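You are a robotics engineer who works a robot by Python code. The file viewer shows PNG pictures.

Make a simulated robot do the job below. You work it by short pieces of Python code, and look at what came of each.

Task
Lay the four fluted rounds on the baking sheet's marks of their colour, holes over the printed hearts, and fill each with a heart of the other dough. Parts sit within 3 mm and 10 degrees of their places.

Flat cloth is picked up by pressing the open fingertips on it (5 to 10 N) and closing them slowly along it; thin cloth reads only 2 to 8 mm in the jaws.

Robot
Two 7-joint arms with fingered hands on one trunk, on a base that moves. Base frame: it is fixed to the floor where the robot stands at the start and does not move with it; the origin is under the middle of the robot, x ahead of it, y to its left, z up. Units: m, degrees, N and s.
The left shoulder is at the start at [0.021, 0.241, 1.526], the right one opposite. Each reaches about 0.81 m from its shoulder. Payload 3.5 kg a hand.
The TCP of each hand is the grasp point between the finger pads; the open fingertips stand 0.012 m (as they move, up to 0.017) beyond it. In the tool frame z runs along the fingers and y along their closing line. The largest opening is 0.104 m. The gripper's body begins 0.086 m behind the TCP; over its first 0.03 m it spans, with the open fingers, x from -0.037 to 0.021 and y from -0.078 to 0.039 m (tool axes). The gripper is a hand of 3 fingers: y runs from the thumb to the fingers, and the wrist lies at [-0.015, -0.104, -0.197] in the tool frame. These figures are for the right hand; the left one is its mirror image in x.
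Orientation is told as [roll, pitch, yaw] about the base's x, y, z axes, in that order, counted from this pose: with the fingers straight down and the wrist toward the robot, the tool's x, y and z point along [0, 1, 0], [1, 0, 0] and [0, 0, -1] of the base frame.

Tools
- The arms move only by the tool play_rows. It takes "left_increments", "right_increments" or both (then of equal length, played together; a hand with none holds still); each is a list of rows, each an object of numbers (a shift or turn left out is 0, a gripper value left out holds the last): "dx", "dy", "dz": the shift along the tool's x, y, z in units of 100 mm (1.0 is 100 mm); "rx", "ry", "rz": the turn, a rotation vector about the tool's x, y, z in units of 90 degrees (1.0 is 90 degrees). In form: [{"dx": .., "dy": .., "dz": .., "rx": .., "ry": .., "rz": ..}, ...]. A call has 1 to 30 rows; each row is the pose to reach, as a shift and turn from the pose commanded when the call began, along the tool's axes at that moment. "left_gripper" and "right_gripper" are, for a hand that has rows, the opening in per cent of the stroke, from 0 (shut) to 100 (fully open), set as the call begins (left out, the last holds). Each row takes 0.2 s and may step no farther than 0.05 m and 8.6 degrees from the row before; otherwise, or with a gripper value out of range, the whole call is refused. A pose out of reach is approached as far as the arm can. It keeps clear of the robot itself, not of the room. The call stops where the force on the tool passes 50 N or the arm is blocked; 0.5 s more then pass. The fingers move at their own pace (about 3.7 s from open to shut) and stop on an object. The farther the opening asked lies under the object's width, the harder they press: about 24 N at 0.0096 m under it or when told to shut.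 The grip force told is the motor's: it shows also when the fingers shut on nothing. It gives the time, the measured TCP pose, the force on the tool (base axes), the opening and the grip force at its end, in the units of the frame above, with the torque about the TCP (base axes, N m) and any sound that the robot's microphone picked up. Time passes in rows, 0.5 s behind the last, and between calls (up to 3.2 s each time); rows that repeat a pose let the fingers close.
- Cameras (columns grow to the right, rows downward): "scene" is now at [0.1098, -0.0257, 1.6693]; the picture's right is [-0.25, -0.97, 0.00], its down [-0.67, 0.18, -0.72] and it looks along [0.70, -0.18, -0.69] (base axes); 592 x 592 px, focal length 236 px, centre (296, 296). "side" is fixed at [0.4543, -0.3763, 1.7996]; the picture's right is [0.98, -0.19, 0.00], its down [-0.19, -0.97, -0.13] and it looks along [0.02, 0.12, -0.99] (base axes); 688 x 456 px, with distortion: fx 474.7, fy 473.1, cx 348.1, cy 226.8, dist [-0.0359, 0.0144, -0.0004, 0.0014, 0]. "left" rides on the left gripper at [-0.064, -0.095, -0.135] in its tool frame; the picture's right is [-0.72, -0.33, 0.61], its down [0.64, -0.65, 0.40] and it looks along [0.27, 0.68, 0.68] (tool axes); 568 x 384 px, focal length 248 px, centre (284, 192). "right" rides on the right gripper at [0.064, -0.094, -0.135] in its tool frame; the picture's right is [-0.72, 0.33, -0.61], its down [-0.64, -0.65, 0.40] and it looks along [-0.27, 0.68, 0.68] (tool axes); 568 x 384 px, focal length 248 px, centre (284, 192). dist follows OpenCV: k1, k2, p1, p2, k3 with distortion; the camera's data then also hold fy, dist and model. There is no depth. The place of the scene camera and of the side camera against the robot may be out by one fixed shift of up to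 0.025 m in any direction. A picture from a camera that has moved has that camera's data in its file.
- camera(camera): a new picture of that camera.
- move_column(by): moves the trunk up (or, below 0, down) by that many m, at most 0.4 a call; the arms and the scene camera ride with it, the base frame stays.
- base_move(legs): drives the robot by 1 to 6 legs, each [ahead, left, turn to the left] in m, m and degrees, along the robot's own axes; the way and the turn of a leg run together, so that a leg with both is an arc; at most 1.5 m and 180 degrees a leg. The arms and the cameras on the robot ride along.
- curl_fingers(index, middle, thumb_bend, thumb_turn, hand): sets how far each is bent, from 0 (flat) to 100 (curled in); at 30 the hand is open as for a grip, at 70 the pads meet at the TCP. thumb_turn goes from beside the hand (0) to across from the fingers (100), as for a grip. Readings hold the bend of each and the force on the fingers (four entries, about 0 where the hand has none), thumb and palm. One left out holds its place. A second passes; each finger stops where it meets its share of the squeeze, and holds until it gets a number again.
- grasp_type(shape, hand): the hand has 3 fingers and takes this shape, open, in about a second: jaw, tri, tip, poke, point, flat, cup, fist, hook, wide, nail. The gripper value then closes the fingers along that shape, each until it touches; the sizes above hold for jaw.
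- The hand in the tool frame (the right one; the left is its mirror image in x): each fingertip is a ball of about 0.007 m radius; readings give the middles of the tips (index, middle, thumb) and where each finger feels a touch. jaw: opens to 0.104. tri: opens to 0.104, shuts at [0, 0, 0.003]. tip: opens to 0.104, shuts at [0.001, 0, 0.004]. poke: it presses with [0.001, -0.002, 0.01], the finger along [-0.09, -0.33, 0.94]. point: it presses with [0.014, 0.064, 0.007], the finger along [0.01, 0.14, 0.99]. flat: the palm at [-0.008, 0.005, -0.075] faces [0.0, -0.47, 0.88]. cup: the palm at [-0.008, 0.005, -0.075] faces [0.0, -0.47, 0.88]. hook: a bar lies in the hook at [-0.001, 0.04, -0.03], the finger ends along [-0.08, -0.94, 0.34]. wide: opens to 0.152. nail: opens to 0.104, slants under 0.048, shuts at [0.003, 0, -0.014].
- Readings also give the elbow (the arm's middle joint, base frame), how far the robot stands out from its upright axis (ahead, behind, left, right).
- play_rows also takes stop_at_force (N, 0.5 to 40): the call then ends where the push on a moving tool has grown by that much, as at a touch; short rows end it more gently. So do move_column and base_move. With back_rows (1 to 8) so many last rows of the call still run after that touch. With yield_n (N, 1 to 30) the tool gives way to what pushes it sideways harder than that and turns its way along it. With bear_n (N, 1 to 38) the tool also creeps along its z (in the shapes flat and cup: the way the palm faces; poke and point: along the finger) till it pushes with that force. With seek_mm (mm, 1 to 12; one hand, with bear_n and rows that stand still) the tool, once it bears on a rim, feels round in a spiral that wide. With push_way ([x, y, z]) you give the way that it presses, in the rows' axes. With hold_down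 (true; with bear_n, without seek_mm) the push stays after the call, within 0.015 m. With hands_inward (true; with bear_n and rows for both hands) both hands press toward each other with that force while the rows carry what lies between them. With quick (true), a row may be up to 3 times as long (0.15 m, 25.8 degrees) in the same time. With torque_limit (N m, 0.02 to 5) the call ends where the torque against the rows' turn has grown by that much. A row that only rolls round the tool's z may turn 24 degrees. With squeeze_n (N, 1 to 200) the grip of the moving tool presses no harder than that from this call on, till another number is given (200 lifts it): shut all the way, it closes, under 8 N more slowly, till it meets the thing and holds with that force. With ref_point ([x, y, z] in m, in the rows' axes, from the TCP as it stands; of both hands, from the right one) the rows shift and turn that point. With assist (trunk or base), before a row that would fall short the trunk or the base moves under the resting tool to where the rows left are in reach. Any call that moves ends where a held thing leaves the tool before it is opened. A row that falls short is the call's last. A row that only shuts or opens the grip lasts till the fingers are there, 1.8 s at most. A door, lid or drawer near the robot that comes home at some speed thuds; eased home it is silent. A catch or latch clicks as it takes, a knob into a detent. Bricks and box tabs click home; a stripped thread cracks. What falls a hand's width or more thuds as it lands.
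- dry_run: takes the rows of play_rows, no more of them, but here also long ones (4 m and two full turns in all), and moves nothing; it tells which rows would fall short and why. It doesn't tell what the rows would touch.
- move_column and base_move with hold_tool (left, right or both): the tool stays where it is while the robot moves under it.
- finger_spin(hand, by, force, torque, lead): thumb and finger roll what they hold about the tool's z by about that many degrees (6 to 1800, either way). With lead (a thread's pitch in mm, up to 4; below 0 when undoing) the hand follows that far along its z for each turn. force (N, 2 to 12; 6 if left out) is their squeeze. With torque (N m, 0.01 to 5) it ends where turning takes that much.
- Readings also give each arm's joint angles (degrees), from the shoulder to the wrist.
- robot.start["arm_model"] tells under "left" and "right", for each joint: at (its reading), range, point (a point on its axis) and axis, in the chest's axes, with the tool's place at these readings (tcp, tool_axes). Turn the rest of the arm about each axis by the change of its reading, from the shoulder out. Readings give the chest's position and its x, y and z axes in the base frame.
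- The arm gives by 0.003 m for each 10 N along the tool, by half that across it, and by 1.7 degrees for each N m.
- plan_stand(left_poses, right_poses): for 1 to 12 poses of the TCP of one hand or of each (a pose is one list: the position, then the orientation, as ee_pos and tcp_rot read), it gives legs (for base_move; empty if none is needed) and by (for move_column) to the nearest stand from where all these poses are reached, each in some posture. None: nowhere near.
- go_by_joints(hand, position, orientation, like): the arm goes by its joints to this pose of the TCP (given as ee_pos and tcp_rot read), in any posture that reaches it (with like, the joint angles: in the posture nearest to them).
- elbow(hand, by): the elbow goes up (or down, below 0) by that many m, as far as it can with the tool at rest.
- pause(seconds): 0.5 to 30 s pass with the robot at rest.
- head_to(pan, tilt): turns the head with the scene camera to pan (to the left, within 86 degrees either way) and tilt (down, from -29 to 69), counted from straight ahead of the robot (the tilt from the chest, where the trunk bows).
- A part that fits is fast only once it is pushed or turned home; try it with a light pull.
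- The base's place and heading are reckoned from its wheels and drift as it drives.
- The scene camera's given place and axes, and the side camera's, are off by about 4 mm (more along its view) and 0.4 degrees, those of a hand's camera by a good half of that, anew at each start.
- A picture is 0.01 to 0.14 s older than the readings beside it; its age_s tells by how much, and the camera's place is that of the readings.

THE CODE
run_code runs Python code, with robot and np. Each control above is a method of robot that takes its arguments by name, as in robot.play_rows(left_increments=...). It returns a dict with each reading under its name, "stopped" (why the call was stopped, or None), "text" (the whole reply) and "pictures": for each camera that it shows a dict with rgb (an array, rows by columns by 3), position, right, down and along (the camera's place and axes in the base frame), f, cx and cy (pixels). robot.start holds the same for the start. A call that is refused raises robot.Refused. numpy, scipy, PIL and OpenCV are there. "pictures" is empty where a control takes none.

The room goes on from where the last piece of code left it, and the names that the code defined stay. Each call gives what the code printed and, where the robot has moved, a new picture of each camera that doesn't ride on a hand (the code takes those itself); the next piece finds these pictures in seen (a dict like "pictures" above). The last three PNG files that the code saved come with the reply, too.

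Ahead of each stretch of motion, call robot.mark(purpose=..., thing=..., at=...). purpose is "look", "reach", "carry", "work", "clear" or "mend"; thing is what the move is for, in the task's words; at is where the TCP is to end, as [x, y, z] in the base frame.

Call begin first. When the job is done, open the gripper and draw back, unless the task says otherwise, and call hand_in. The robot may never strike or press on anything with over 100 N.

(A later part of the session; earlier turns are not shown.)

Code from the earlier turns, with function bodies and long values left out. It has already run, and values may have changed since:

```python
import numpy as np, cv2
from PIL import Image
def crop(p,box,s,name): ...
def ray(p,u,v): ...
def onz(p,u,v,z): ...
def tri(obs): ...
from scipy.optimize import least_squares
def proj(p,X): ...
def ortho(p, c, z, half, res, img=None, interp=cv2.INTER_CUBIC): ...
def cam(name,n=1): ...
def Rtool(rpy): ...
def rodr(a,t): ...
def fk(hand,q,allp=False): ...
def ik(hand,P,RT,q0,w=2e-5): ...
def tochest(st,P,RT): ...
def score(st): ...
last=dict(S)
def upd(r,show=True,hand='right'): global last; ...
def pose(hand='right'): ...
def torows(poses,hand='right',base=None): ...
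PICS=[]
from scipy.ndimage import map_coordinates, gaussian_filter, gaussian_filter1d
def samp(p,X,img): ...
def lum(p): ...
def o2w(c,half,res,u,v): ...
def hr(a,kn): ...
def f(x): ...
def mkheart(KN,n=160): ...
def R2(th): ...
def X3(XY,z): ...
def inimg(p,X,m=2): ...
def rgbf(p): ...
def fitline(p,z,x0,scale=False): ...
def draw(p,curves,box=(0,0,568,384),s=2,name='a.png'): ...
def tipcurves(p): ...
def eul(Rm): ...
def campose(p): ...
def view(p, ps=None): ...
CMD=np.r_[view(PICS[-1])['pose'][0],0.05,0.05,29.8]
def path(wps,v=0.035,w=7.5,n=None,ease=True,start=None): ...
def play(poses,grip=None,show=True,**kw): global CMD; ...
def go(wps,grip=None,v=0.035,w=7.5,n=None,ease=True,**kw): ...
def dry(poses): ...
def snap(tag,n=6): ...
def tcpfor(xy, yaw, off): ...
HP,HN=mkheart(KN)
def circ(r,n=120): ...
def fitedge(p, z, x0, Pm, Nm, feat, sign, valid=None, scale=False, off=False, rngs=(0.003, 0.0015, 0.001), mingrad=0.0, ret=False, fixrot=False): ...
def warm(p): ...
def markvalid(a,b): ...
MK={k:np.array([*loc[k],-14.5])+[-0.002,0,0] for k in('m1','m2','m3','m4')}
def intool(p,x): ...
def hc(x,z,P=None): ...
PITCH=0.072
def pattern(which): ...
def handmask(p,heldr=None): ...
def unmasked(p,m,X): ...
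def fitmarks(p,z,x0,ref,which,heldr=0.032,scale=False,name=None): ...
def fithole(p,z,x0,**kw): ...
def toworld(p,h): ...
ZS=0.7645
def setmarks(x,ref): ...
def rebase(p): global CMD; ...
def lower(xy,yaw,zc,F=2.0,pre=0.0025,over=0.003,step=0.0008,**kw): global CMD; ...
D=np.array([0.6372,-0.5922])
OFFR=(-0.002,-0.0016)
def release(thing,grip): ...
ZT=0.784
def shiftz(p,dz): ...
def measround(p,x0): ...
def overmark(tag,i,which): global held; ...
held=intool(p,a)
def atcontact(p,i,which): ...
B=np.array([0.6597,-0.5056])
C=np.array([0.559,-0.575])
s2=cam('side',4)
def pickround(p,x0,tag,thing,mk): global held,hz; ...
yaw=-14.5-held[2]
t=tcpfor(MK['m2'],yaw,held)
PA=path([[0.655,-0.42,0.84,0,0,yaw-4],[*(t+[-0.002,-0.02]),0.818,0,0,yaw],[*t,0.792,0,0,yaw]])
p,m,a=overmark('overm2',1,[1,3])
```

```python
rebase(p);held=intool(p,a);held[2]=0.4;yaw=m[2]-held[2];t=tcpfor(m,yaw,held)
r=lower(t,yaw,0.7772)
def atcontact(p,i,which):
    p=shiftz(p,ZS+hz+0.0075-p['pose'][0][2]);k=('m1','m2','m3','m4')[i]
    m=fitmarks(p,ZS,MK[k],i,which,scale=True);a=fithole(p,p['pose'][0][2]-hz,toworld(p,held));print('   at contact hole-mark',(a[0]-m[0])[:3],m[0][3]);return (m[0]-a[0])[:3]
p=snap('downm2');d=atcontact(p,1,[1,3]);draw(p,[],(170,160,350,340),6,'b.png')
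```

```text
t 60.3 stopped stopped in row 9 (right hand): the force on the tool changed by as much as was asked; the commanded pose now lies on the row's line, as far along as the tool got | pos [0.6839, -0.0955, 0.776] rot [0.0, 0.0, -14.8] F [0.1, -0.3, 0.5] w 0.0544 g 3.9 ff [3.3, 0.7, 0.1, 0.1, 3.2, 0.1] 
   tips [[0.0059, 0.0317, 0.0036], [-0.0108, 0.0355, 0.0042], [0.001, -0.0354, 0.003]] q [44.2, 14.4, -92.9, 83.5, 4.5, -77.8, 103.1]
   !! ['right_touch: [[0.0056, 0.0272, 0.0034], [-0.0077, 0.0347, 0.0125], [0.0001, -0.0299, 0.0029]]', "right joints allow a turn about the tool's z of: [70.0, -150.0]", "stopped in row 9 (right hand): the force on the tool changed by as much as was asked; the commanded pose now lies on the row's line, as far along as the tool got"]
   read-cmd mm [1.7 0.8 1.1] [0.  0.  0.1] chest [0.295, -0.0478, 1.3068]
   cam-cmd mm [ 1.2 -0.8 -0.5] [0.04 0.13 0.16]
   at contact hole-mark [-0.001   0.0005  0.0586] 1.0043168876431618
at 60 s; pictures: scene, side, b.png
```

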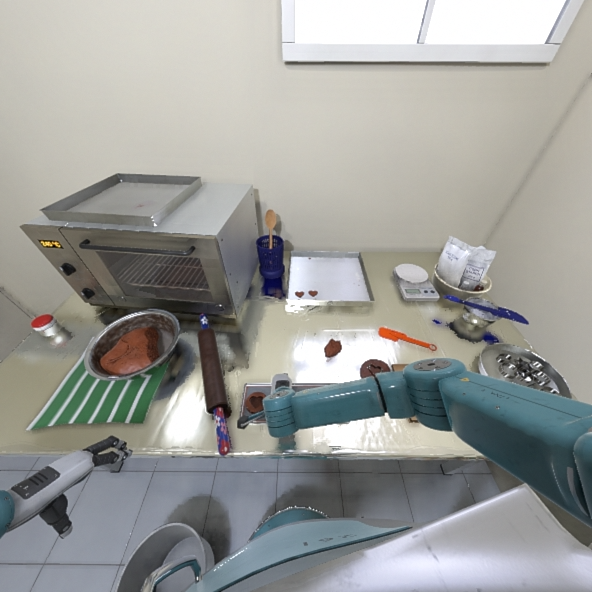

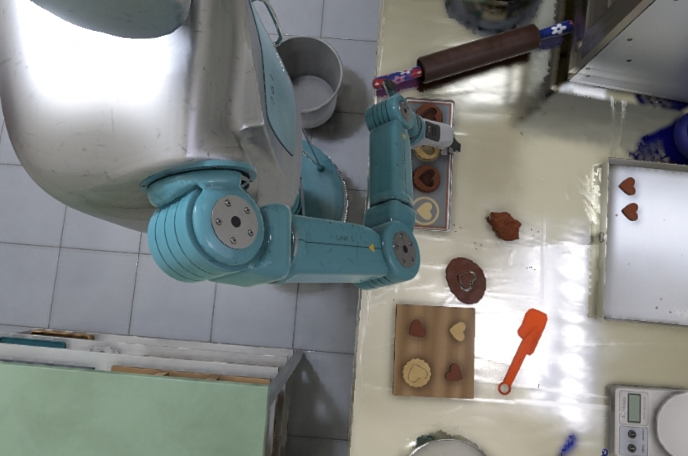

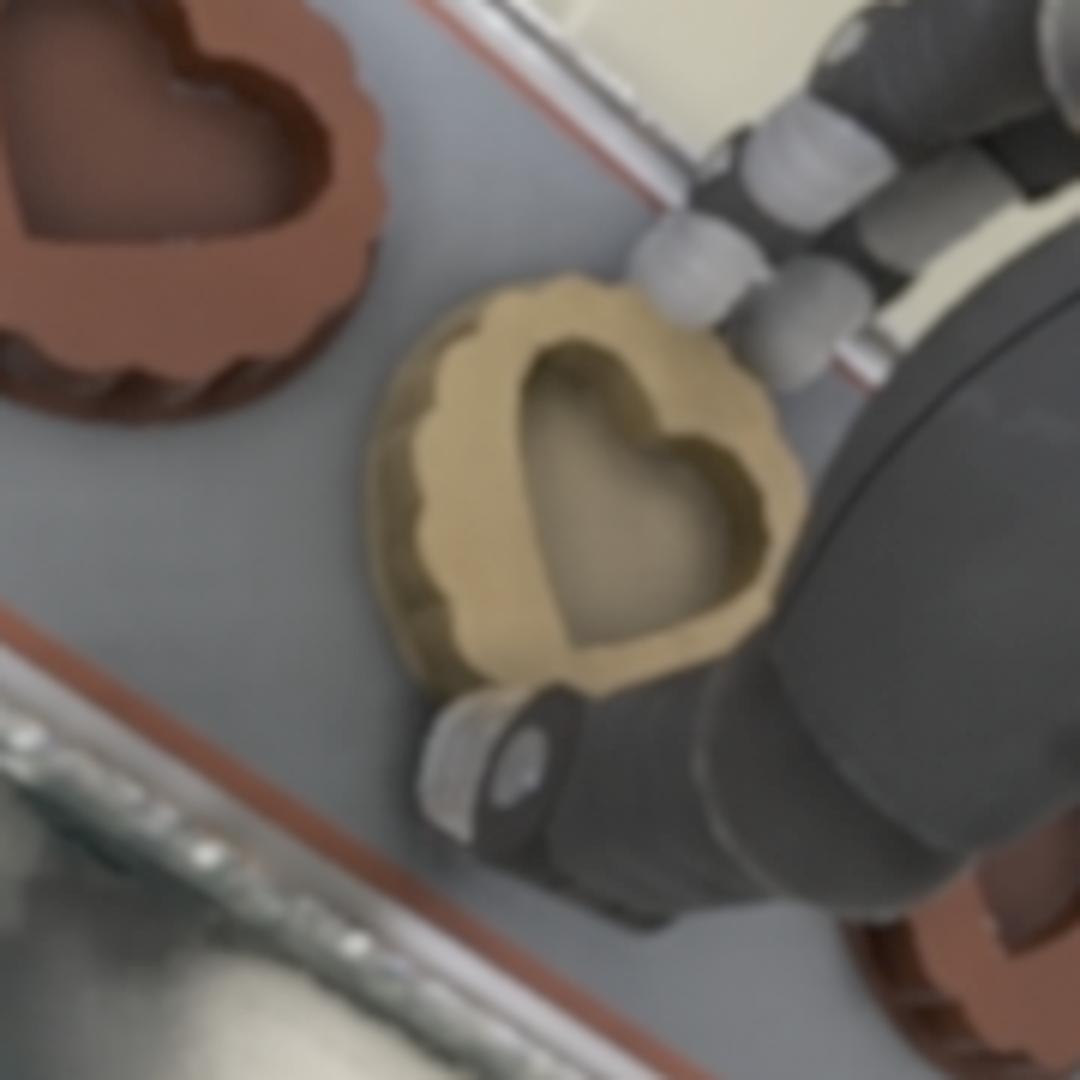

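```python
r=release('light fluted round',64)
p=snap('relm2');d=atcontact(p,1,[1,3]);draw(p,[],(170,160,350,340),6,'b.png')
t=tcpfor(C,-61.2,OFFR)
PA=path([CMD+[0,0,0.018,0,0,0],CMD+[-0.012,-0.06,0.055,0,0,-4],[t[0]+0.01,t[1]+0.04,0.83,0,0,-57],[*t,0.803,0,0,-61.2]])
txt=robot.dry_run(right_increments=torows(PA,base=(CMD[:3],CMD[3:])))['text'];print(txt)
if txt.startswith('every') and last['right_gripper_width']>0.062:
    robot.mark(purpose='reach',thing='light fluted round',at=[*map(float,t),0.789])
    r=play(PA,grip=70)
    p=snap('atC');print(fitline(p,0.784,[*C,-83.7],True))
    draw(p,[],(130,160,400,384),4)
    s2=cam('side',4);Image.fromarray(ortho(s2,(0.68,-0.137),0.7635,(0.1,0.18),0.0003)).save('c.png')
```

```text
t 61.4 stopped None | pos [0.684, -0.0958, 0.7759] rot [0.0, 0.0, -14.8] F [0.6, 0.7, 0.7] w 0.0668 g 0.1 ff [0.0, 0.4, 0.0, 0.1, 0.1, 0.0] 
   tips [[0.0068, 0.0392, 0.0039], [-0.0118, 0.044, 0.0034], [-0.0003, -0.0405, 0.0028]] q [44.2, 14.5, -92.9, 83.5, 4.6, -77.8, 103.1]
   !! ['left_mean force: [-0.3, 0.2, 0.0]', 'right_mean force: [0.06, 0.23, 0.51]', 'right_touch: [-, [-0.0064, 0.0443, 0.0117], -]', "right joints allow a turn about the tool's z of: [70.0, -150.0]"]
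   read-cmd mm [ 1.8  0.5 -0.1] [0.  0.  0.1] chest [0.295, -0.0478, 1.3068]
   cam-cmd mm [ 1.3 -1.2 -0.6] [0.02 0.14 0.14]
   at contact hole-mark [-0.0012  0.0006  0.3151] 1.0041417175793648
every row is in reach
right fingertips at the last pose, as now bent (base frame): [[0.588, -0.607, 0.799], [0.575, -0.619, 0.799], [0.544, -0.539, 0.8]]
t 65.4 stopped None | pos [0.5626, -0.5753, 0.8024] rot [-0.2, 0.0, -61.0] F [0.4, -0.1, -0.5] w 0.0722 g 0.1 ff [0.0, 0.0, 0.0, 0.1, 0.0, 0.1] 
   tips [[0.007, 0.0444, 0.0042], [-0.0118, 0.044, 0.0034], [0.0, -0.0433, 0.0028]] q [30.0, 77.7, -84.4, 101.1, 11.6, -56.6, 131.3]
   !! ["right joints allow a turn about the tool's z of: [110.0, -50.0]"]
   read-cmd mm [ 1.1  0.1 -0.6] [-0.2  0.   0.2] chest [0.295, -0.0479, 1.3069]
   cam-cmd mm [ 2.7  0.2 -0.2] [-0.15 -0.04  0.19]
(array([  0.5549,  -0.5752, -83.5226,   0.9971]), 137, 0.058)
at 65 s; pictures: scene, side, b.png, a.png, c.png
```

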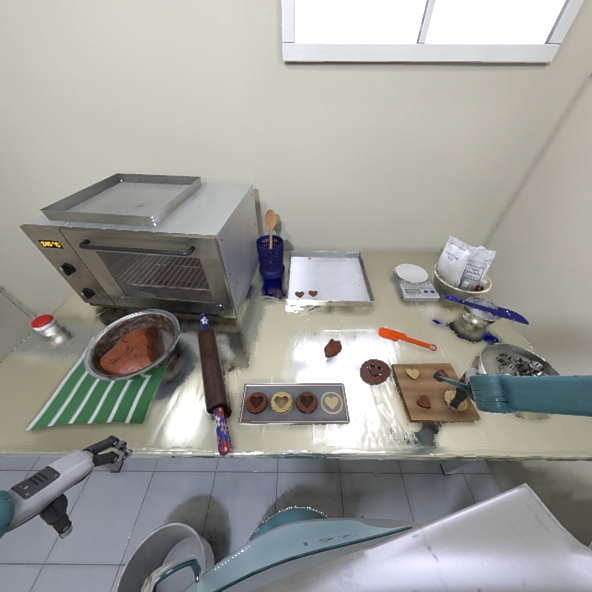

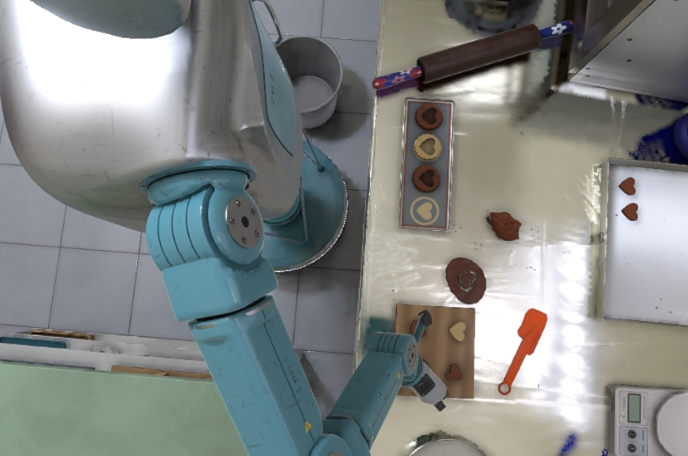

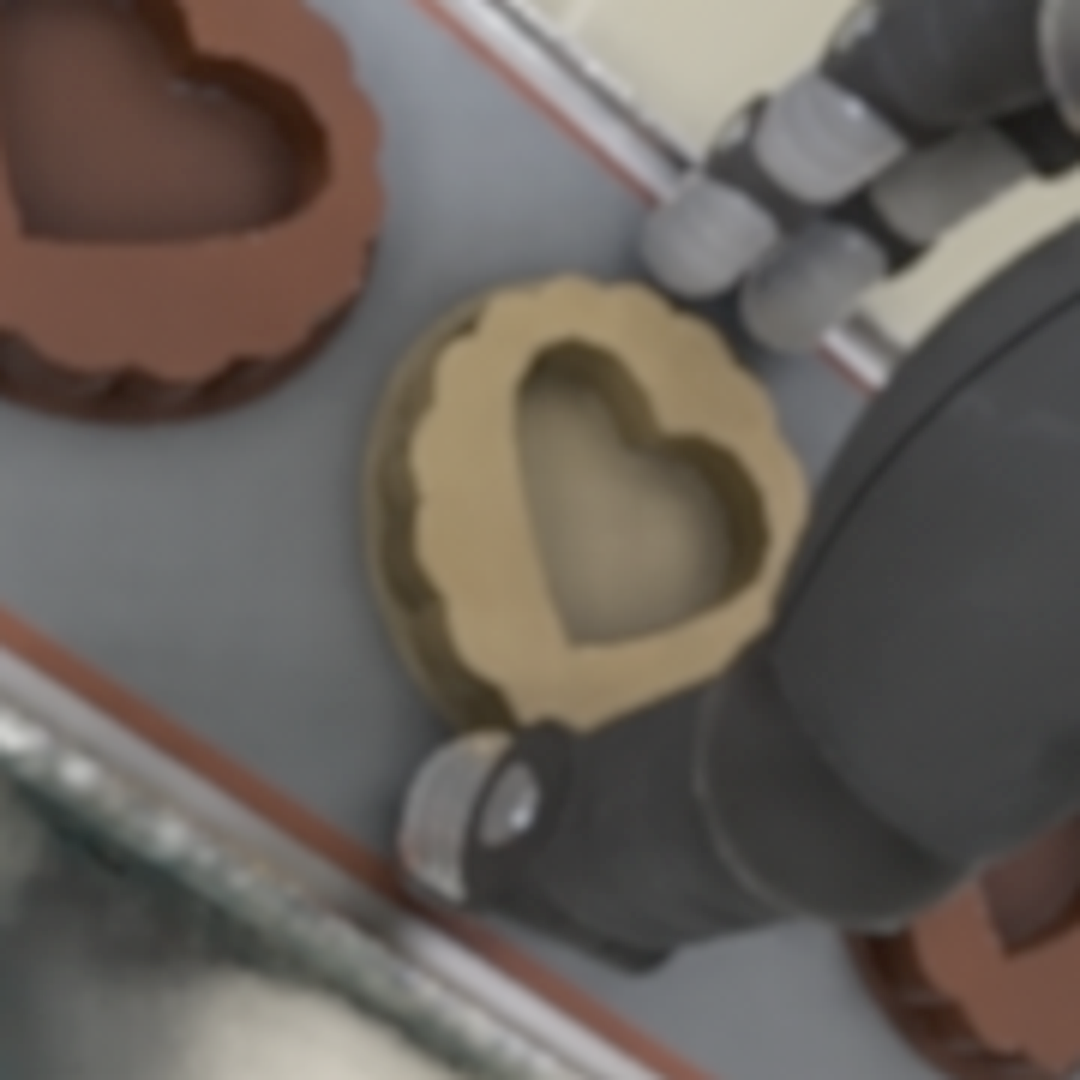

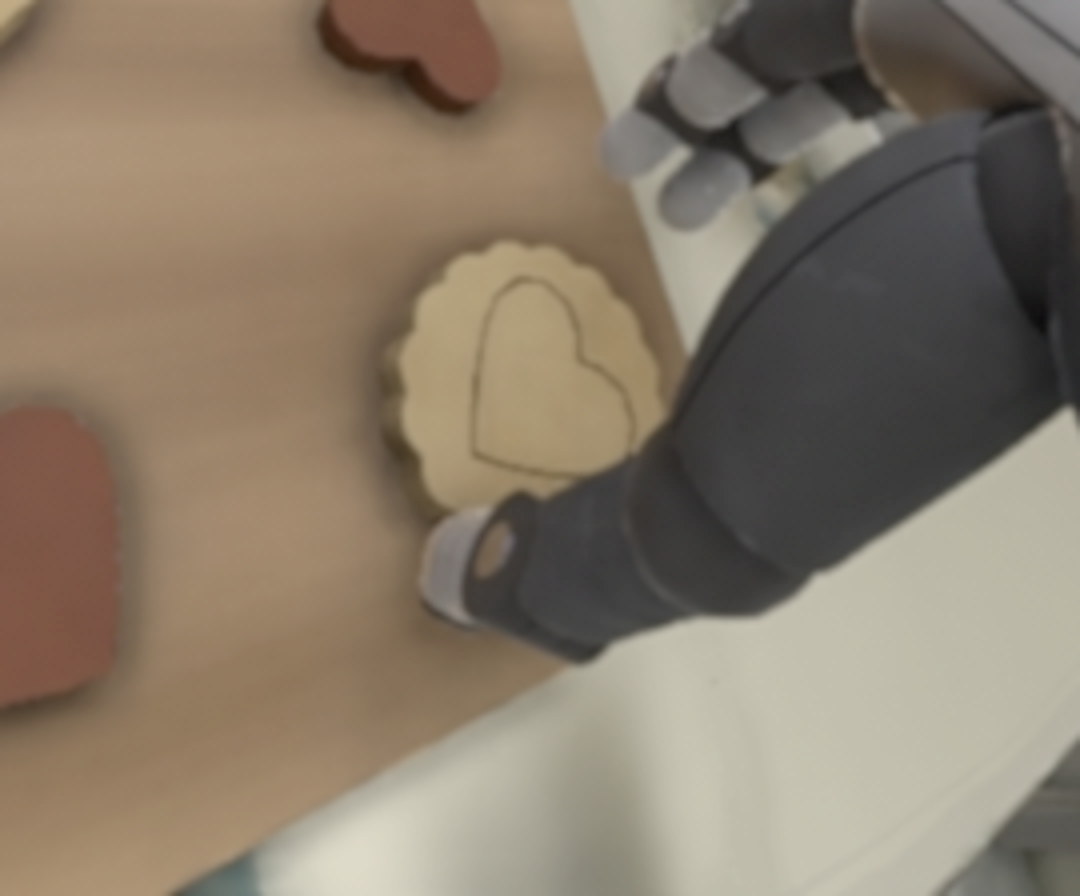

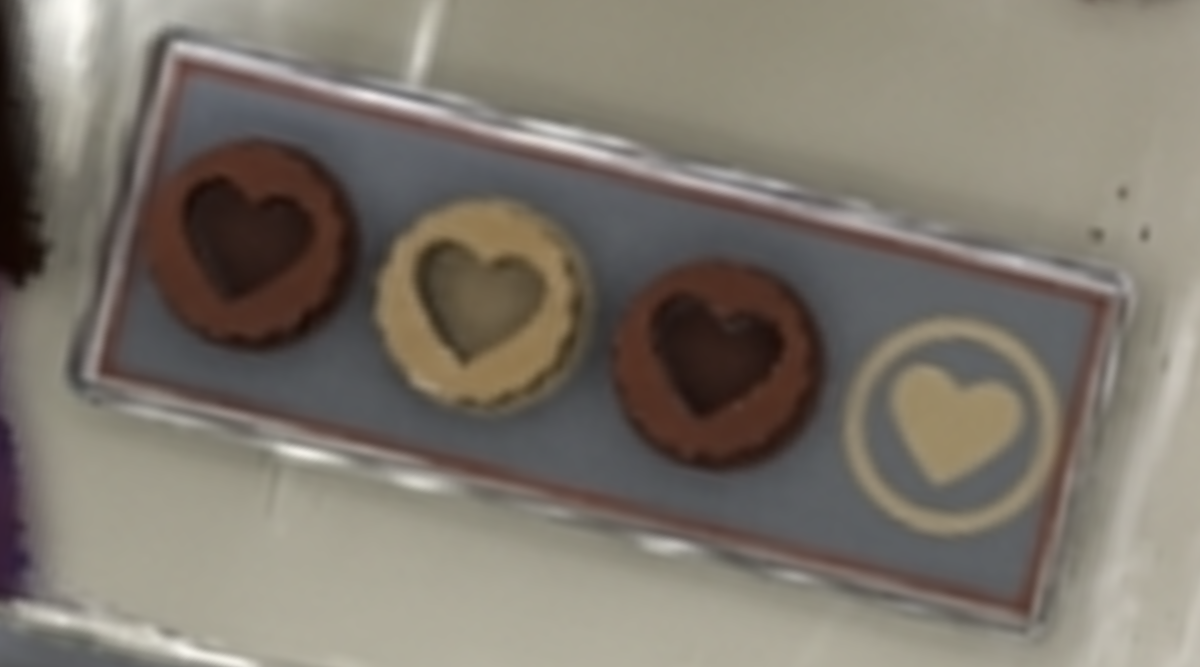

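```python
def pickround(p,x0,tag,thing,mk):
    global held,hz
    p,x=measround(p,x0);rebase(p)
    yaw=x[2]-22.5*round((x[2]-CMD[5])/22.5);t=tcpfor(x,yaw,OFFR)
    r=go([[*t,0.798,0,0,yaw],[*t,0.7893,0,0,yaw]],v=0.005,ease=False)
    r=play([CMD.copy(),CMD.copy()],grip=0,squeeze_n=4)
    p=snap('grip'+tag);p,x=measround(p,x);held=intool(p,x);hz=p['pose'][0][2]-ZT;print('   held',held,hz)
    if last['right_grasp_force']<3 or last['right_gripper_width']<0.048: print('NO GRIP');return p
    robot.mark(purpose='carry',thing=thing,at=[float(MK[mk][0]),float(MK[mk][1]),0.777])
    c=CMD.copy();r=play([c+[0,0,dz,0,0,0] for dz in (0.002,0.005,0.008,0.012,0.019,0.028)])
    return snap('lift'+tag)
p=pickround(p,[0.555,-0.575,-83.6],'C','light fluted round','m4')
draw(p,[],(170,160,350,340),6)
yaw=-14.5-held[2];t=tcpfor(MK['m4'],yaw,held)
PA=path([[0.575,-0.49,0.838,0,0,-45],[*(t+[-0.004,-0.018]),0.816,0,0,yaw-2],[*t,0.792,0,0,yaw]],w=6.5);dry(PA)
```

```text
round [  0.5549  -0.5755 -83.5279   1.    ] 137 0.056 tcp z 0.8030632925865088
t 66.6 stopped None | pos [0.5564, -0.5754, 0.7885] rot [-0.2, -0.1, -61.0] F [-0.2, 0.3, -0.3] w 0.0722 g 0.0 ff [0.0, 0.0, 0.0, 0.1, 0.0, 0.0] 
   tips [[0.007, 0.0444, 0.0042], [-0.0118, 0.044, 0.0034], [0.0, -0.0433, 0.0028]] q [28.4, 76.3, -84.8, 99.2, 9.6, -55.7, 133.4]
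   !! ["right joints allow a turn about the tool's z of: [110.0, -50.0]"]
   read-cmd mm [-1.   0.6 -0.8] [-0.2 -0.1  0. ] chest [0.295, -0.0479, 1.3069]
t 68.1 stopped None | pos [0.5564, -0.5753, 0.789] rot [-0.2, -0.1, -61.0] F [-0.1, 0.0, 0.7] w 0.0523 g 4.1 ff [2.4, 1.2, 0.0, 0.0, 3.4, 0.0] 
   tips [[0.0065, 0.0341, 0.0041], [-0.0109, 0.0319, 0.0031], [-0.0004, -0.0349, 0.0027]] q [28.5, 76.4, -84.8, 99.3, 9.6, -55.7, 133.4]
   !! ['left_mean force: [0.22, -0.08, -0.13]', 'right_mean force: [0.03, 0.05, 0.23]', 'right_touch: [[0.0044, 0.0281, 0.0051], [-0.0102, 0.0265, 0.0052], [0.0011, -0.0294, 0.0056]]', "right joints allow a turn about the tool's z of: [110.0, -50.0]"]
   read-cmd mm [-1.   0.7 -0.3] [-0.2 -0.1  0. ] chest [0.295, -0.0478, 1.3069]
   cam-cmd mm [-1.2  0.3  1.4] [-0.2  -0.1   0.01]
   round [  0.5564  -0.5771 -84.1769   1.    ] 153 0.09 tcp z 0.7898647133319234
   held [ -0.0007   0.0014 -23.1666] 0.005864713331923399
t 69.7 stopped None | pos [0.5575, -0.5763, 0.8179] rot [-0.2, -0.1, -61.0] F [0.0, 0.6, -0.3] w 0.0526 g 3.8 ff [2.3, 1.1, 0.0, 0.1, 3.2, 0.0] 
   tips [[0.0066, 0.0333, 0.0036], [-0.0109, 0.0319, 0.0031], [-0.0004, -0.0349, 0.0027]] q [29.5, 80.7, -83.5, 105.0, 11.9, -57.6, 131.2]
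   !! ['right_touch: [[0.0052, 0.0279, 0.0052], [-0.0097, 0.0259, 0.0058], [0.0006, -0.0298, 0.0054]]', "right joints allow a turn about the tool's z of: [100.0, -50.0]"]
   read-cmd mm [ 0.1 -0.3  0.6] [-0.2 -0.1  0. ] chest [0.2949, -0.0478, 1.3069]
   cam-cmd mm [-1.2 -0.2  0.8] [-0.24 -0.16 -0.05]
every row is in reach
right fingertips at the last pose, as now bent (base frame): [[0.678, -0.229, 0.788], [0.68, -0.246, 0.788], [0.612, -0.245, 0.789]]
at 70 s; pictures: scene, side, a.png
```

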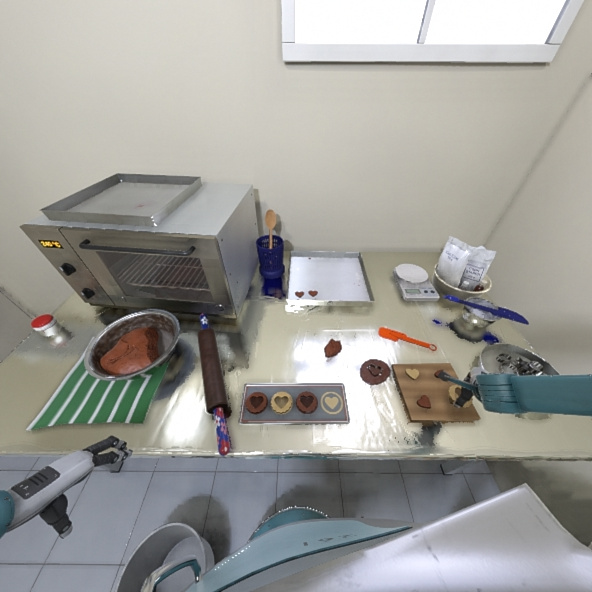

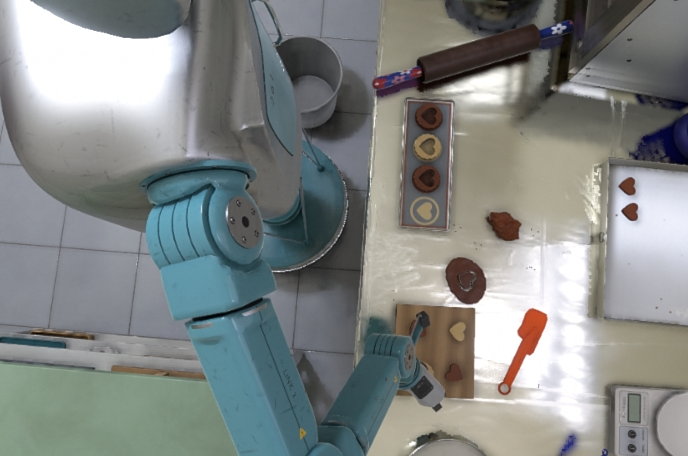

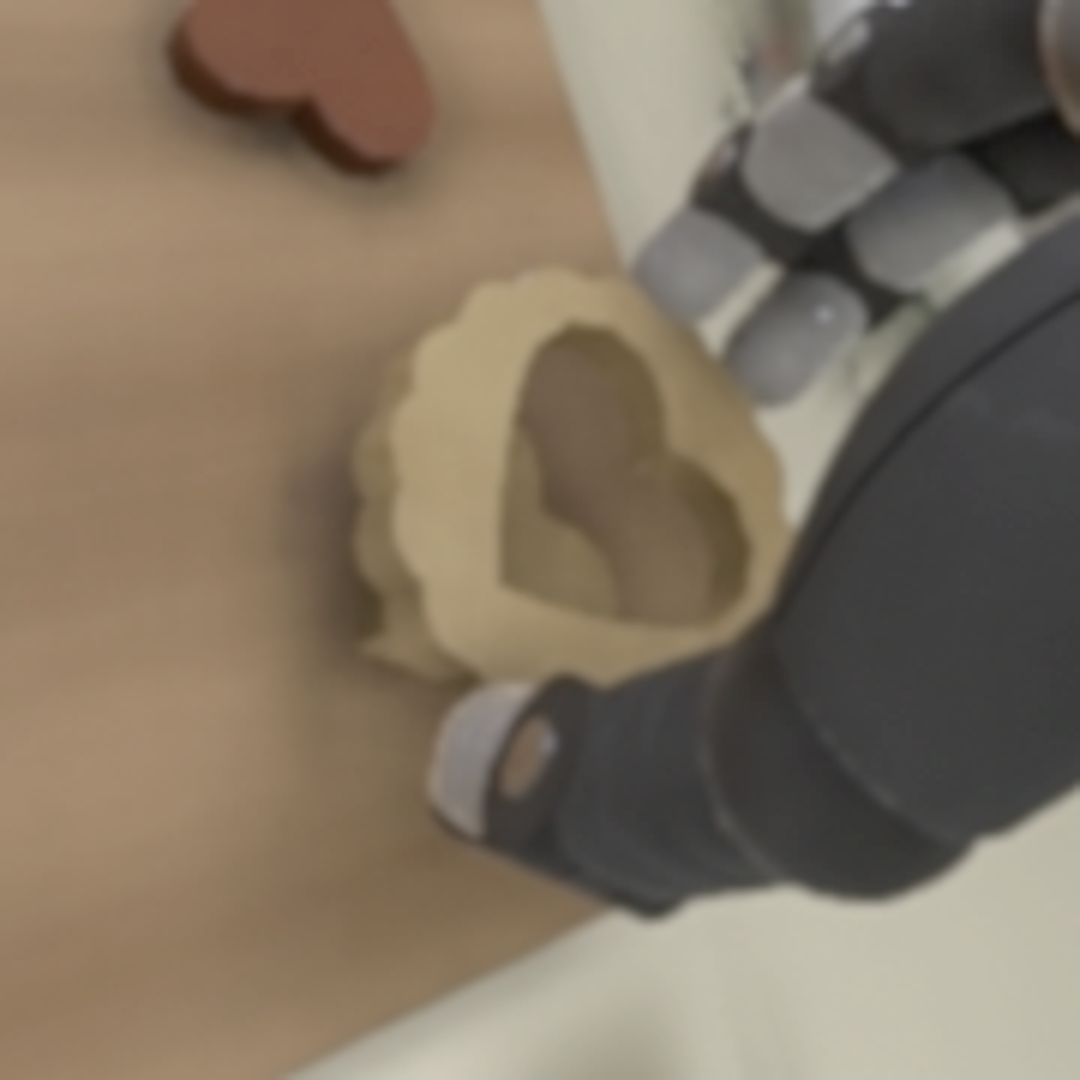

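```python
r=play(PA)
def pattern(which):
    Ps=[];Ns=[]
    for i in range(4):
        o=np.array([0,-PITCH*i]);a,b=circ(0.0318,90),circ(0.0272,90)
        Ps+=[a[0]+o];Ns+=[a[1]]
        if i in which: Ps+=[b[0]+o,0.968*HP[::2]+o];Ns+=[-b[1],HN[::2]]
    return np.concatenate(Ps),np.concatenate(Ns)
def fitmarks(p,z,x0,ref,which,heldr=0.032,scale=False,name=None,hand=True):
    Pm,Nm=pattern(which);Pm=Pm+[0,PITCH*ref];M=handmask(p,heldr) if hand else np.zeros(p['rgb'].shape[:2],np.uint8)
    for i in range(4):
        if i not in which: cv2.fillPoly(M,[proj(p,hc(x0,z+0.0075,circ(0.033)[0]+[0,-PITCH*(i-ref)])).astype(np.int32)],1)
    k=unmasked(p,M,hc(x0,z,Pm));Pm,Nm=Pm[k],Nm[k]
    a=fitedge(p,z,x0,Pm,Nm,warm(p),-1,scale=scale,off=True,rngs=(.005,.003,.002),mingrad=2,ret=True)
    if name: draw(p,[(hc(a[0],z,Pm[a[4]]*a[0][3]),(0,255,0))],(0,60,470,384),3,name)
    return a[:3]
p,m,a=overmark('overm4',3,[3]);draw(p,[],(170,160,350,340),6,'b.png')
```

```text
t 72.9 stopped None | pos [0.6458, -0.2397, 0.7921] rot [0.0, 0.0, 8.4] F [0.0, -0.1, -0.2] w 0.0521 g 3.8 ff [2.4, 1.2, 0.1, 0.0, 3.2, 0.0] 
   tips [[0.0066, 0.0333, 0.0036], [-0.0109, 0.0319, 0.0031], [-0.0004, -0.0349, 0.0027]] q [41.9, 48.1, -92.8, 106.6, -0.6, -53.4, 85.5]
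   !! ['right_touch: [[0.0055, 0.0282, 0.0051], [-0.0104, 0.0256, 0.0048], [0.0019, -0.0296, 0.0051]]', "right joints allow a turn about the tool's z of: [130.0, -330.0]"]
   read-cmd mm [ 0.6 -0.6  0.1] [ 0.   0.  -0.3] chest [0.2949, -0.0478, 1.3071]
   cam-cmd mm [ 0.8 -0.2  0.8] [ 0.03  0.02 -0.22]
   mark (array([  0.6483,  -0.2393, -14.4228,   1.    ,   0.0003]), 150, 0.142) tcp [ 0.6459 -0.2395  0.794 ] 
   hole [ -0.0005   0.0009 -23.2177] (160, 0.095) hole-mark [-0.0014 -0.0005 -0.3715]
at 73 s; pictures: scene, side, a.png, b.png
```

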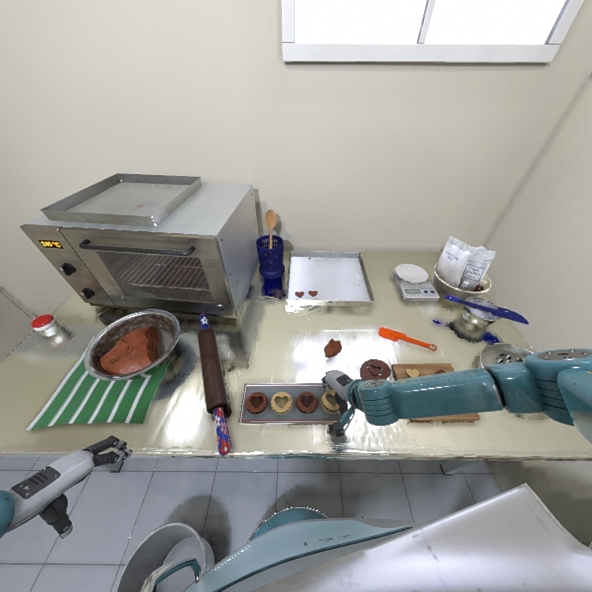

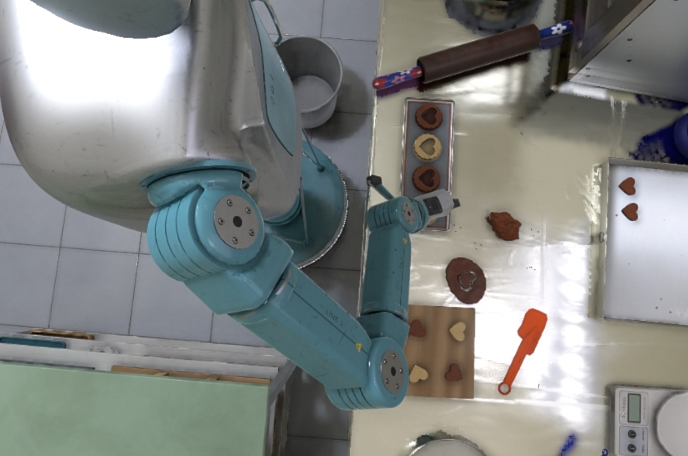

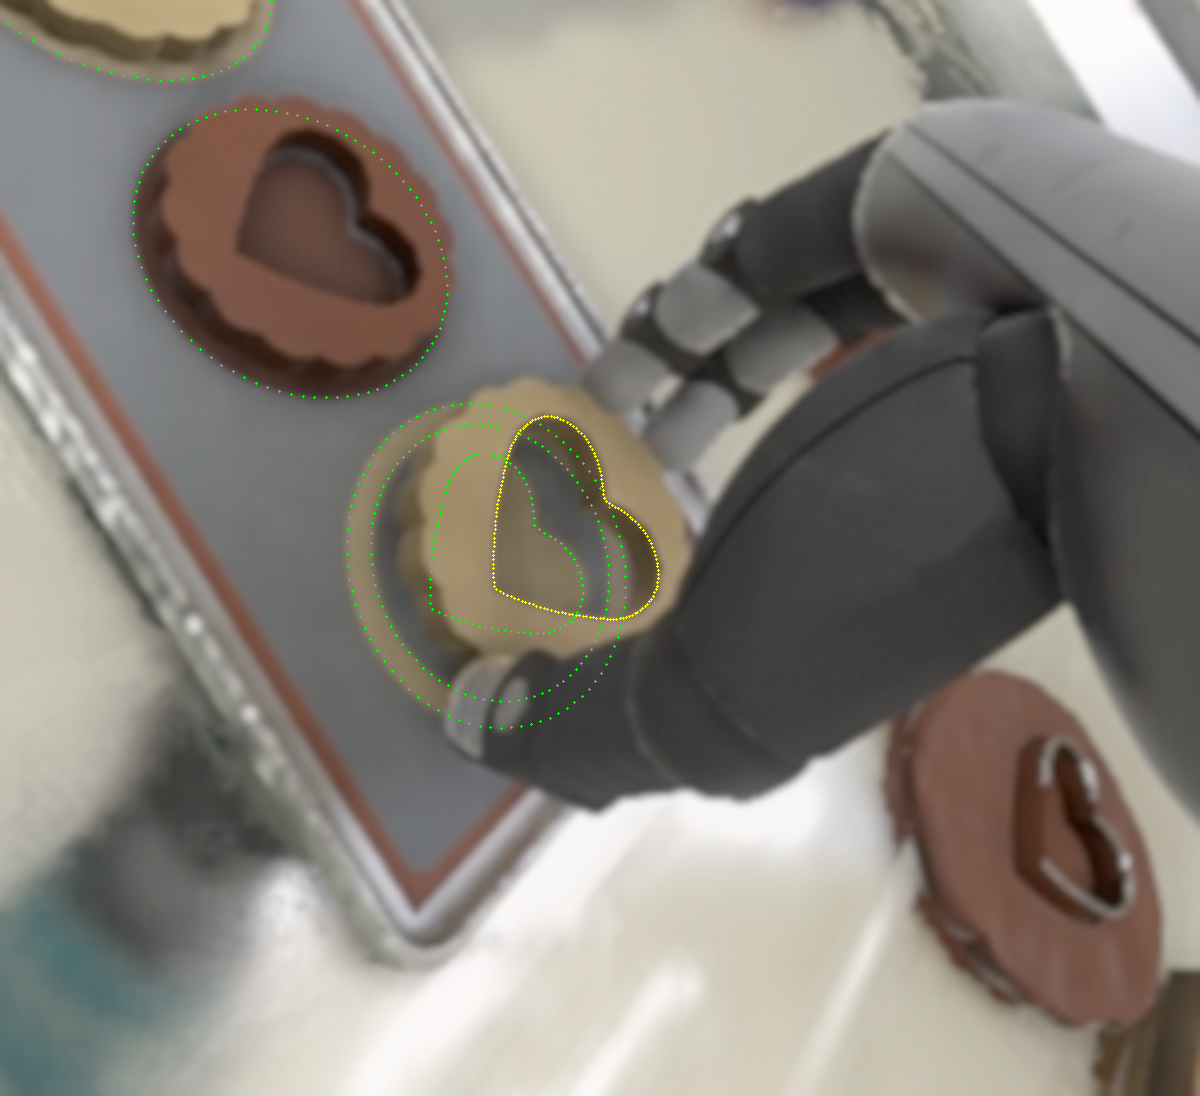

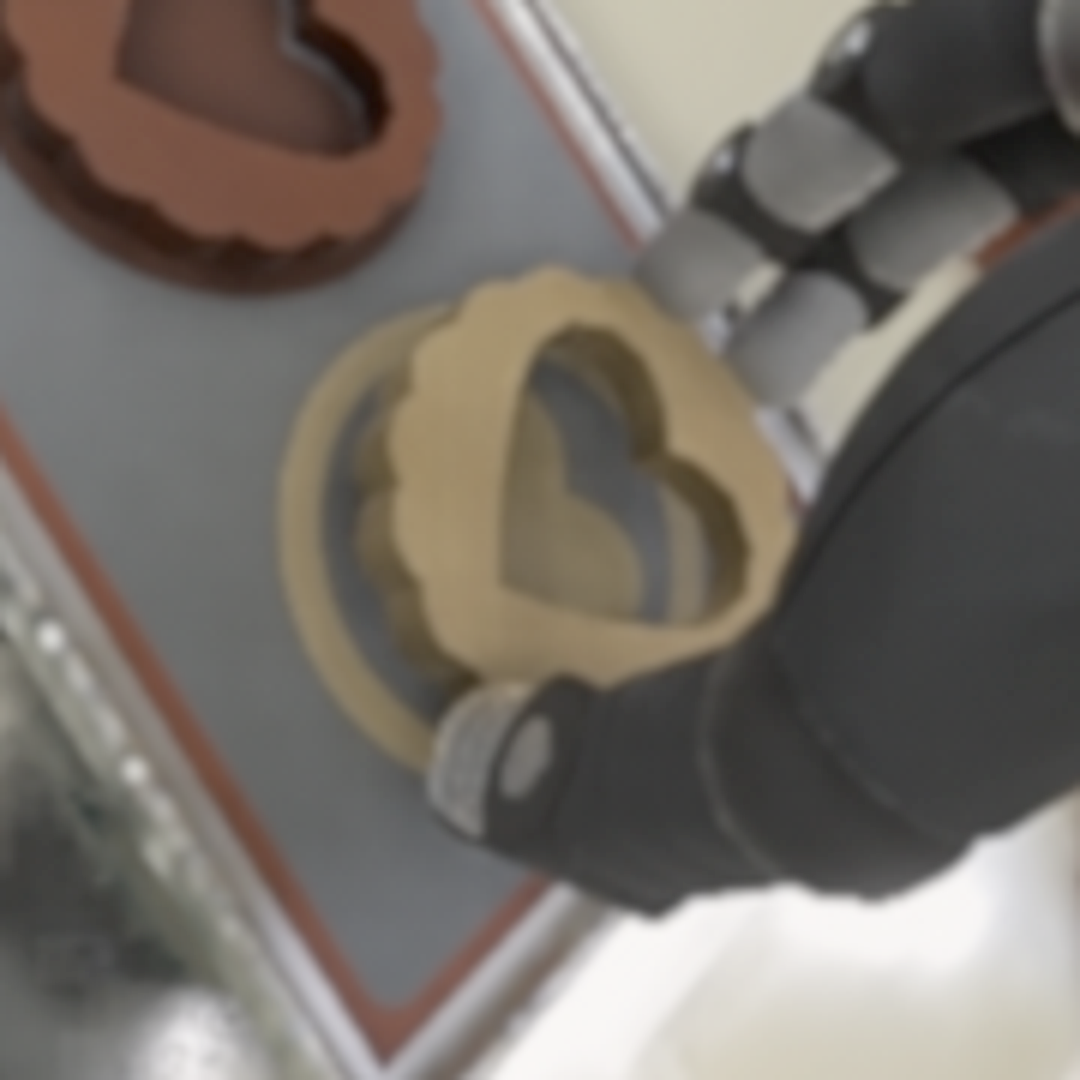

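```python
rebase(p);CMD[2]=0.7932;held=intool(p,a);yaw=m[2]-held[2];t=tcpfor(m[:2]+[-0.0005,0.0003],yaw,held)
r=lower(t,yaw,0.7775)
p=snap('downm4');d=atcontact(p,3,[]);draw(p,[],(170,160,350,340),6,'b.png')
```

```text
t 75.0 stopped stopped in row 8 (right hand): the force on the tool changed by as much as was asked; the commanded pose now lies on the row's line, as far along as the tool got | pos [0.6473, -0.2396, 0.7771] rot [0.1, 0.0, 8.9] F [0.4, 0.4, 0.5] w 0.0518 g 4.1 ff [2.9, 0.8, 0.0, 0.0, 3.6, 0.1] 
   tips [[0.0045, 0.033, 0.004], [-0.0109, 0.0319, 0.0031], [0.001, -0.0351, 0.0035]] q [40.5, 46.6, -92.7, 103.0, -2.1, -51.2, 86.0]
   !! ['right_touch: [[0.0041, 0.0286, 0.0037], [-0.0103, 0.0261, 0.0045], [0.002, -0.0285, 0.0044]]', "right joints allow a turn about the tool's z of: [150.0, -330.0]", "stopped in row 8 (right hand): the force on the tool changed by as much as was asked; the commanded pose now lies on the row's line, as far along as the tool got"]
   read-cmd mm [ 0.5 -0.9  1.9] [0.1 0.  0.1] chest [0.2949, -0.0478, 1.3071]
   cam-cmd mm [-0.2 -1.2  1.2] [-0.02  0.05  0.06]
   at contact hole-mark [-0.0004  0.     -0.9446] 0.9978965091016101
at 75 s; pictures: scene, side, b.png
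```

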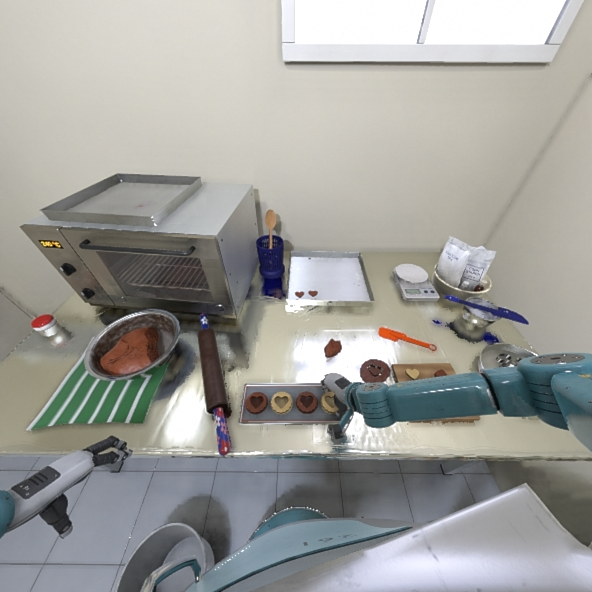

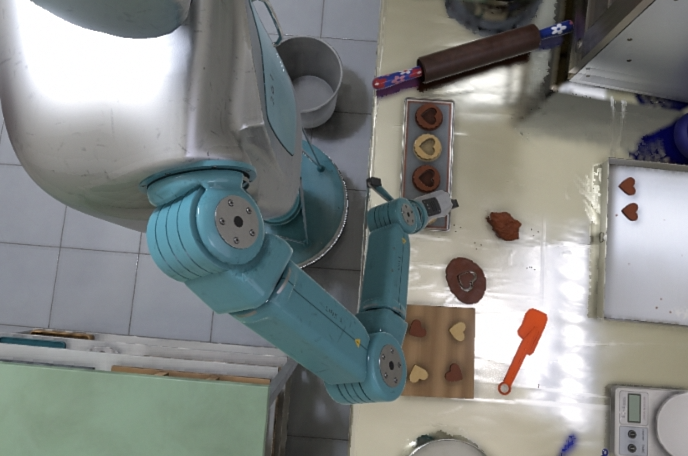

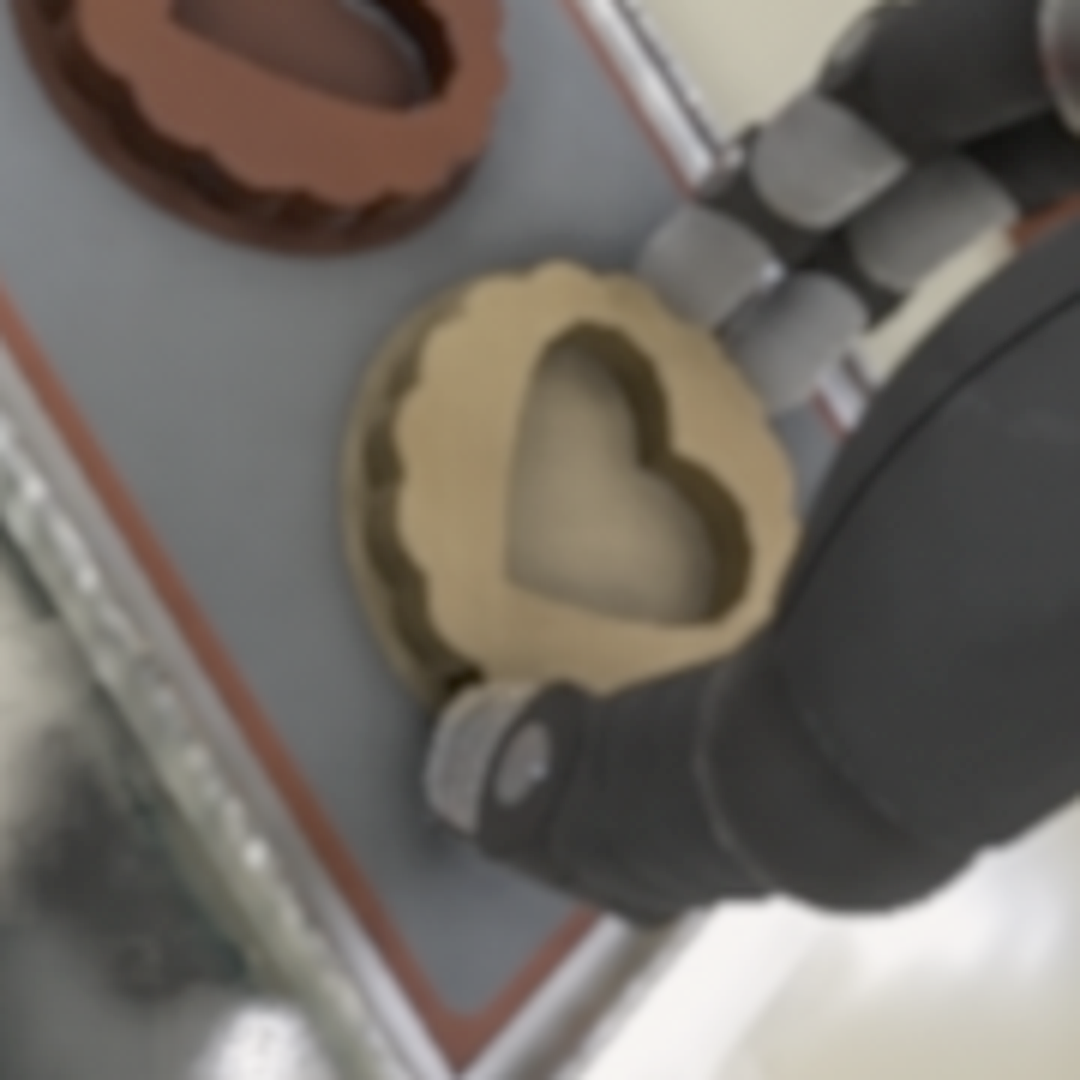

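```python
def getp(tag): return view([q for q in PICS if q['tag']==tag][-1])
def prof(p,z,x,Pm,Nm,feat,rng,step=0.00005):
    Rm=R2(x[2]);t=np.arange(-rng,rng+1e-9,step);X=X3((Pm@Rm.T+x[:2])[:,None]+(Nm@Rm.T)[:,None]*t[None,:,None],z);return t,samp(p,X,feat),X
sets=[('atA',[0.578,-0.487,21]),('touchA',[0.578,-0.487,21]),('atD',[*D,136]),('atB',[0.657,-0.507,-20]),('atC',[0.555,-0.575,-83.5]),('overA2',[0.559,-0.5756,-83.5]),('overA2',[0.579,-0.4866,21.4])]
for it in range(2):
    RES=[];FITS=[];WD=[]
    for tag,x0 in sets:
        q=getp(tag)
        for i in range(2):
            x,n,e=fitline(q,ZT,x0,True);q=shiftz(q,(q['position'][2]-ZT)*(1/x[3]-1));x0=x
        x,n,e=fitline(q,ZT,x0);FITS.append((q,x))
        t,I,X=prof(q,ZT,x,HP,HN,lum(q),0.002);ok=unmasked(q,handmask(q),X[:,len(t)//2])
        res=t[I.argmin(1)];ok&=abs(res)<0.001;RES.append(np.where(ok,res,np.nan))
        bg=np.linspace(I[:,0],I[:,-1],len(t)).T;wd=(1-I/bg).sum(1)*0.05
        if it: print(tag,e,'dark width mm',np.percentile(wd[ok],[10,50,90]).round(2))
    RES=np.array(RES);RES=np.r_[RES,RES[:,::-1]];mres=gaussian_filter1d(np.nanmedian(RES,0),0.8,mode='wrap')
    HP=HP+HN*mres[:,None]
print((HP[:80:2]*1000).round(1).tolist())
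# flutes
CP,CN=circ(0.0292,320);out=[]
for (q,x),(tag,_) in zip(FITS,sets):
    t,I,X=prof(q,ZT,x,CP,CN,np.log(rgbf(q)+8),0.0018);G=np.linalg.norm(gaussian_filter1d(I,5,axis=1,order=1,mode='nearest'),axis=2);j=G.argmax(1)
    ok=unmasked(q,handmask(q),X[:,-1])&(j>6)&(j<len(t)-7);a=np.arctan2(CN[:,1],CN[:,0]);rr_=29.2+t[j]*1000
    f=lambda y:(y[0]+y[1]*np.cos(a)+y[2]*np.sin(a)+y[3]*(np.abs(np.cos(8*(a-y[4])))-1)-rr_)[ok]
    s=least_squares(f,[30,0,0,1.5,0],loss='cauchy',f_scale=0.2);print(tag,s.x[:4],np.degrees(s.x[4]).round(2),ok.sum(),np.median(abs(s.fun)).round(2))
q,x=FITS[3];Image.fromarray(ortho(q,x[:2],ZT,0.036,0.00007)).save('a.png')
q=getp('atC');Image.fromarray(ortho(q,(0.6,-0.54),ZT,0.09,0.00018)).save('b.png')
```

```text
atA 0.052 dark width mm [0.32 0.46 0.57]
touchA 0.053 dark width mm [0.36 0.46 0.53]
atD 0.058 dark width mm [0.32 0.43 0.55]
atB 0.05 dark width mm [0.34 0.44 0.53]
atC 0.047 dark width mm [0.34 0.43 0.53]
overA2 0.051 dark width mm [0.33 0.43 0.53]
overA2 0.099 dark width mm [0.29 0.39 0.48]
[[11.5, 0.4], [12.2, 1.7], [13.2, 2.9], [14.0, 4.1], [14.7, 5.5], [15.1, 6.9], [15.5, 8.4], [15.9, 9.8], [15.8, 11.4], [15.3, 12.8], [14.8, 14.2], [14.3, 15.6], [13.4, 16.9], [12.2, 17.7], [11.0, 18.6], [9.8, 19.4], [8.3, 19.8], [6.8, 19.9], [5.3, 19.9], [3.8, 19.8], [2.3, 19.6], [0.9, 19.0], [-0.4, 18.3], [-1.7, 17.5], [-3.0, 16.8], [-4.2, 15.9], [-5.4, 14.9], [-6.5, 14.0], [-7.6, 13.0], [-8.8, 12.0], [-9.8, 11.0], [-11.0, 10.0], [-12.0, 8.9], [-13.1, 7.8], [-14.1, 6.7], [-15.1, 5.6], [-16.1, 4.5], [-17.0, 3.3], [-18.0, 2.1], [-18.8, 0.9]]
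atA [29.3966 -0.7129  0.174   1.1364] 0.44 192 0.16
touchA [29.5608 -0.6174  0.1227  1.302 ] 0.3 186 0.19
atD [29.397  -0.2455  0.3939  1.3129] -0.25 196 0.15
atB [29.9085 -0.5536  0.0536  1.4541] -0.0 203 0.08
atC [30.003  -0.4286 -0.0251  1.4762] 0.45 176 0.07
overA2 [29.9898 -0.5038  0.0041  1.5016] -0.16 145 0.08
overA2 [29.3864 -0.9072  0.0999  1.0795] 0.16 264 0.18
at 75 s; pictures: a.png, b.png
```

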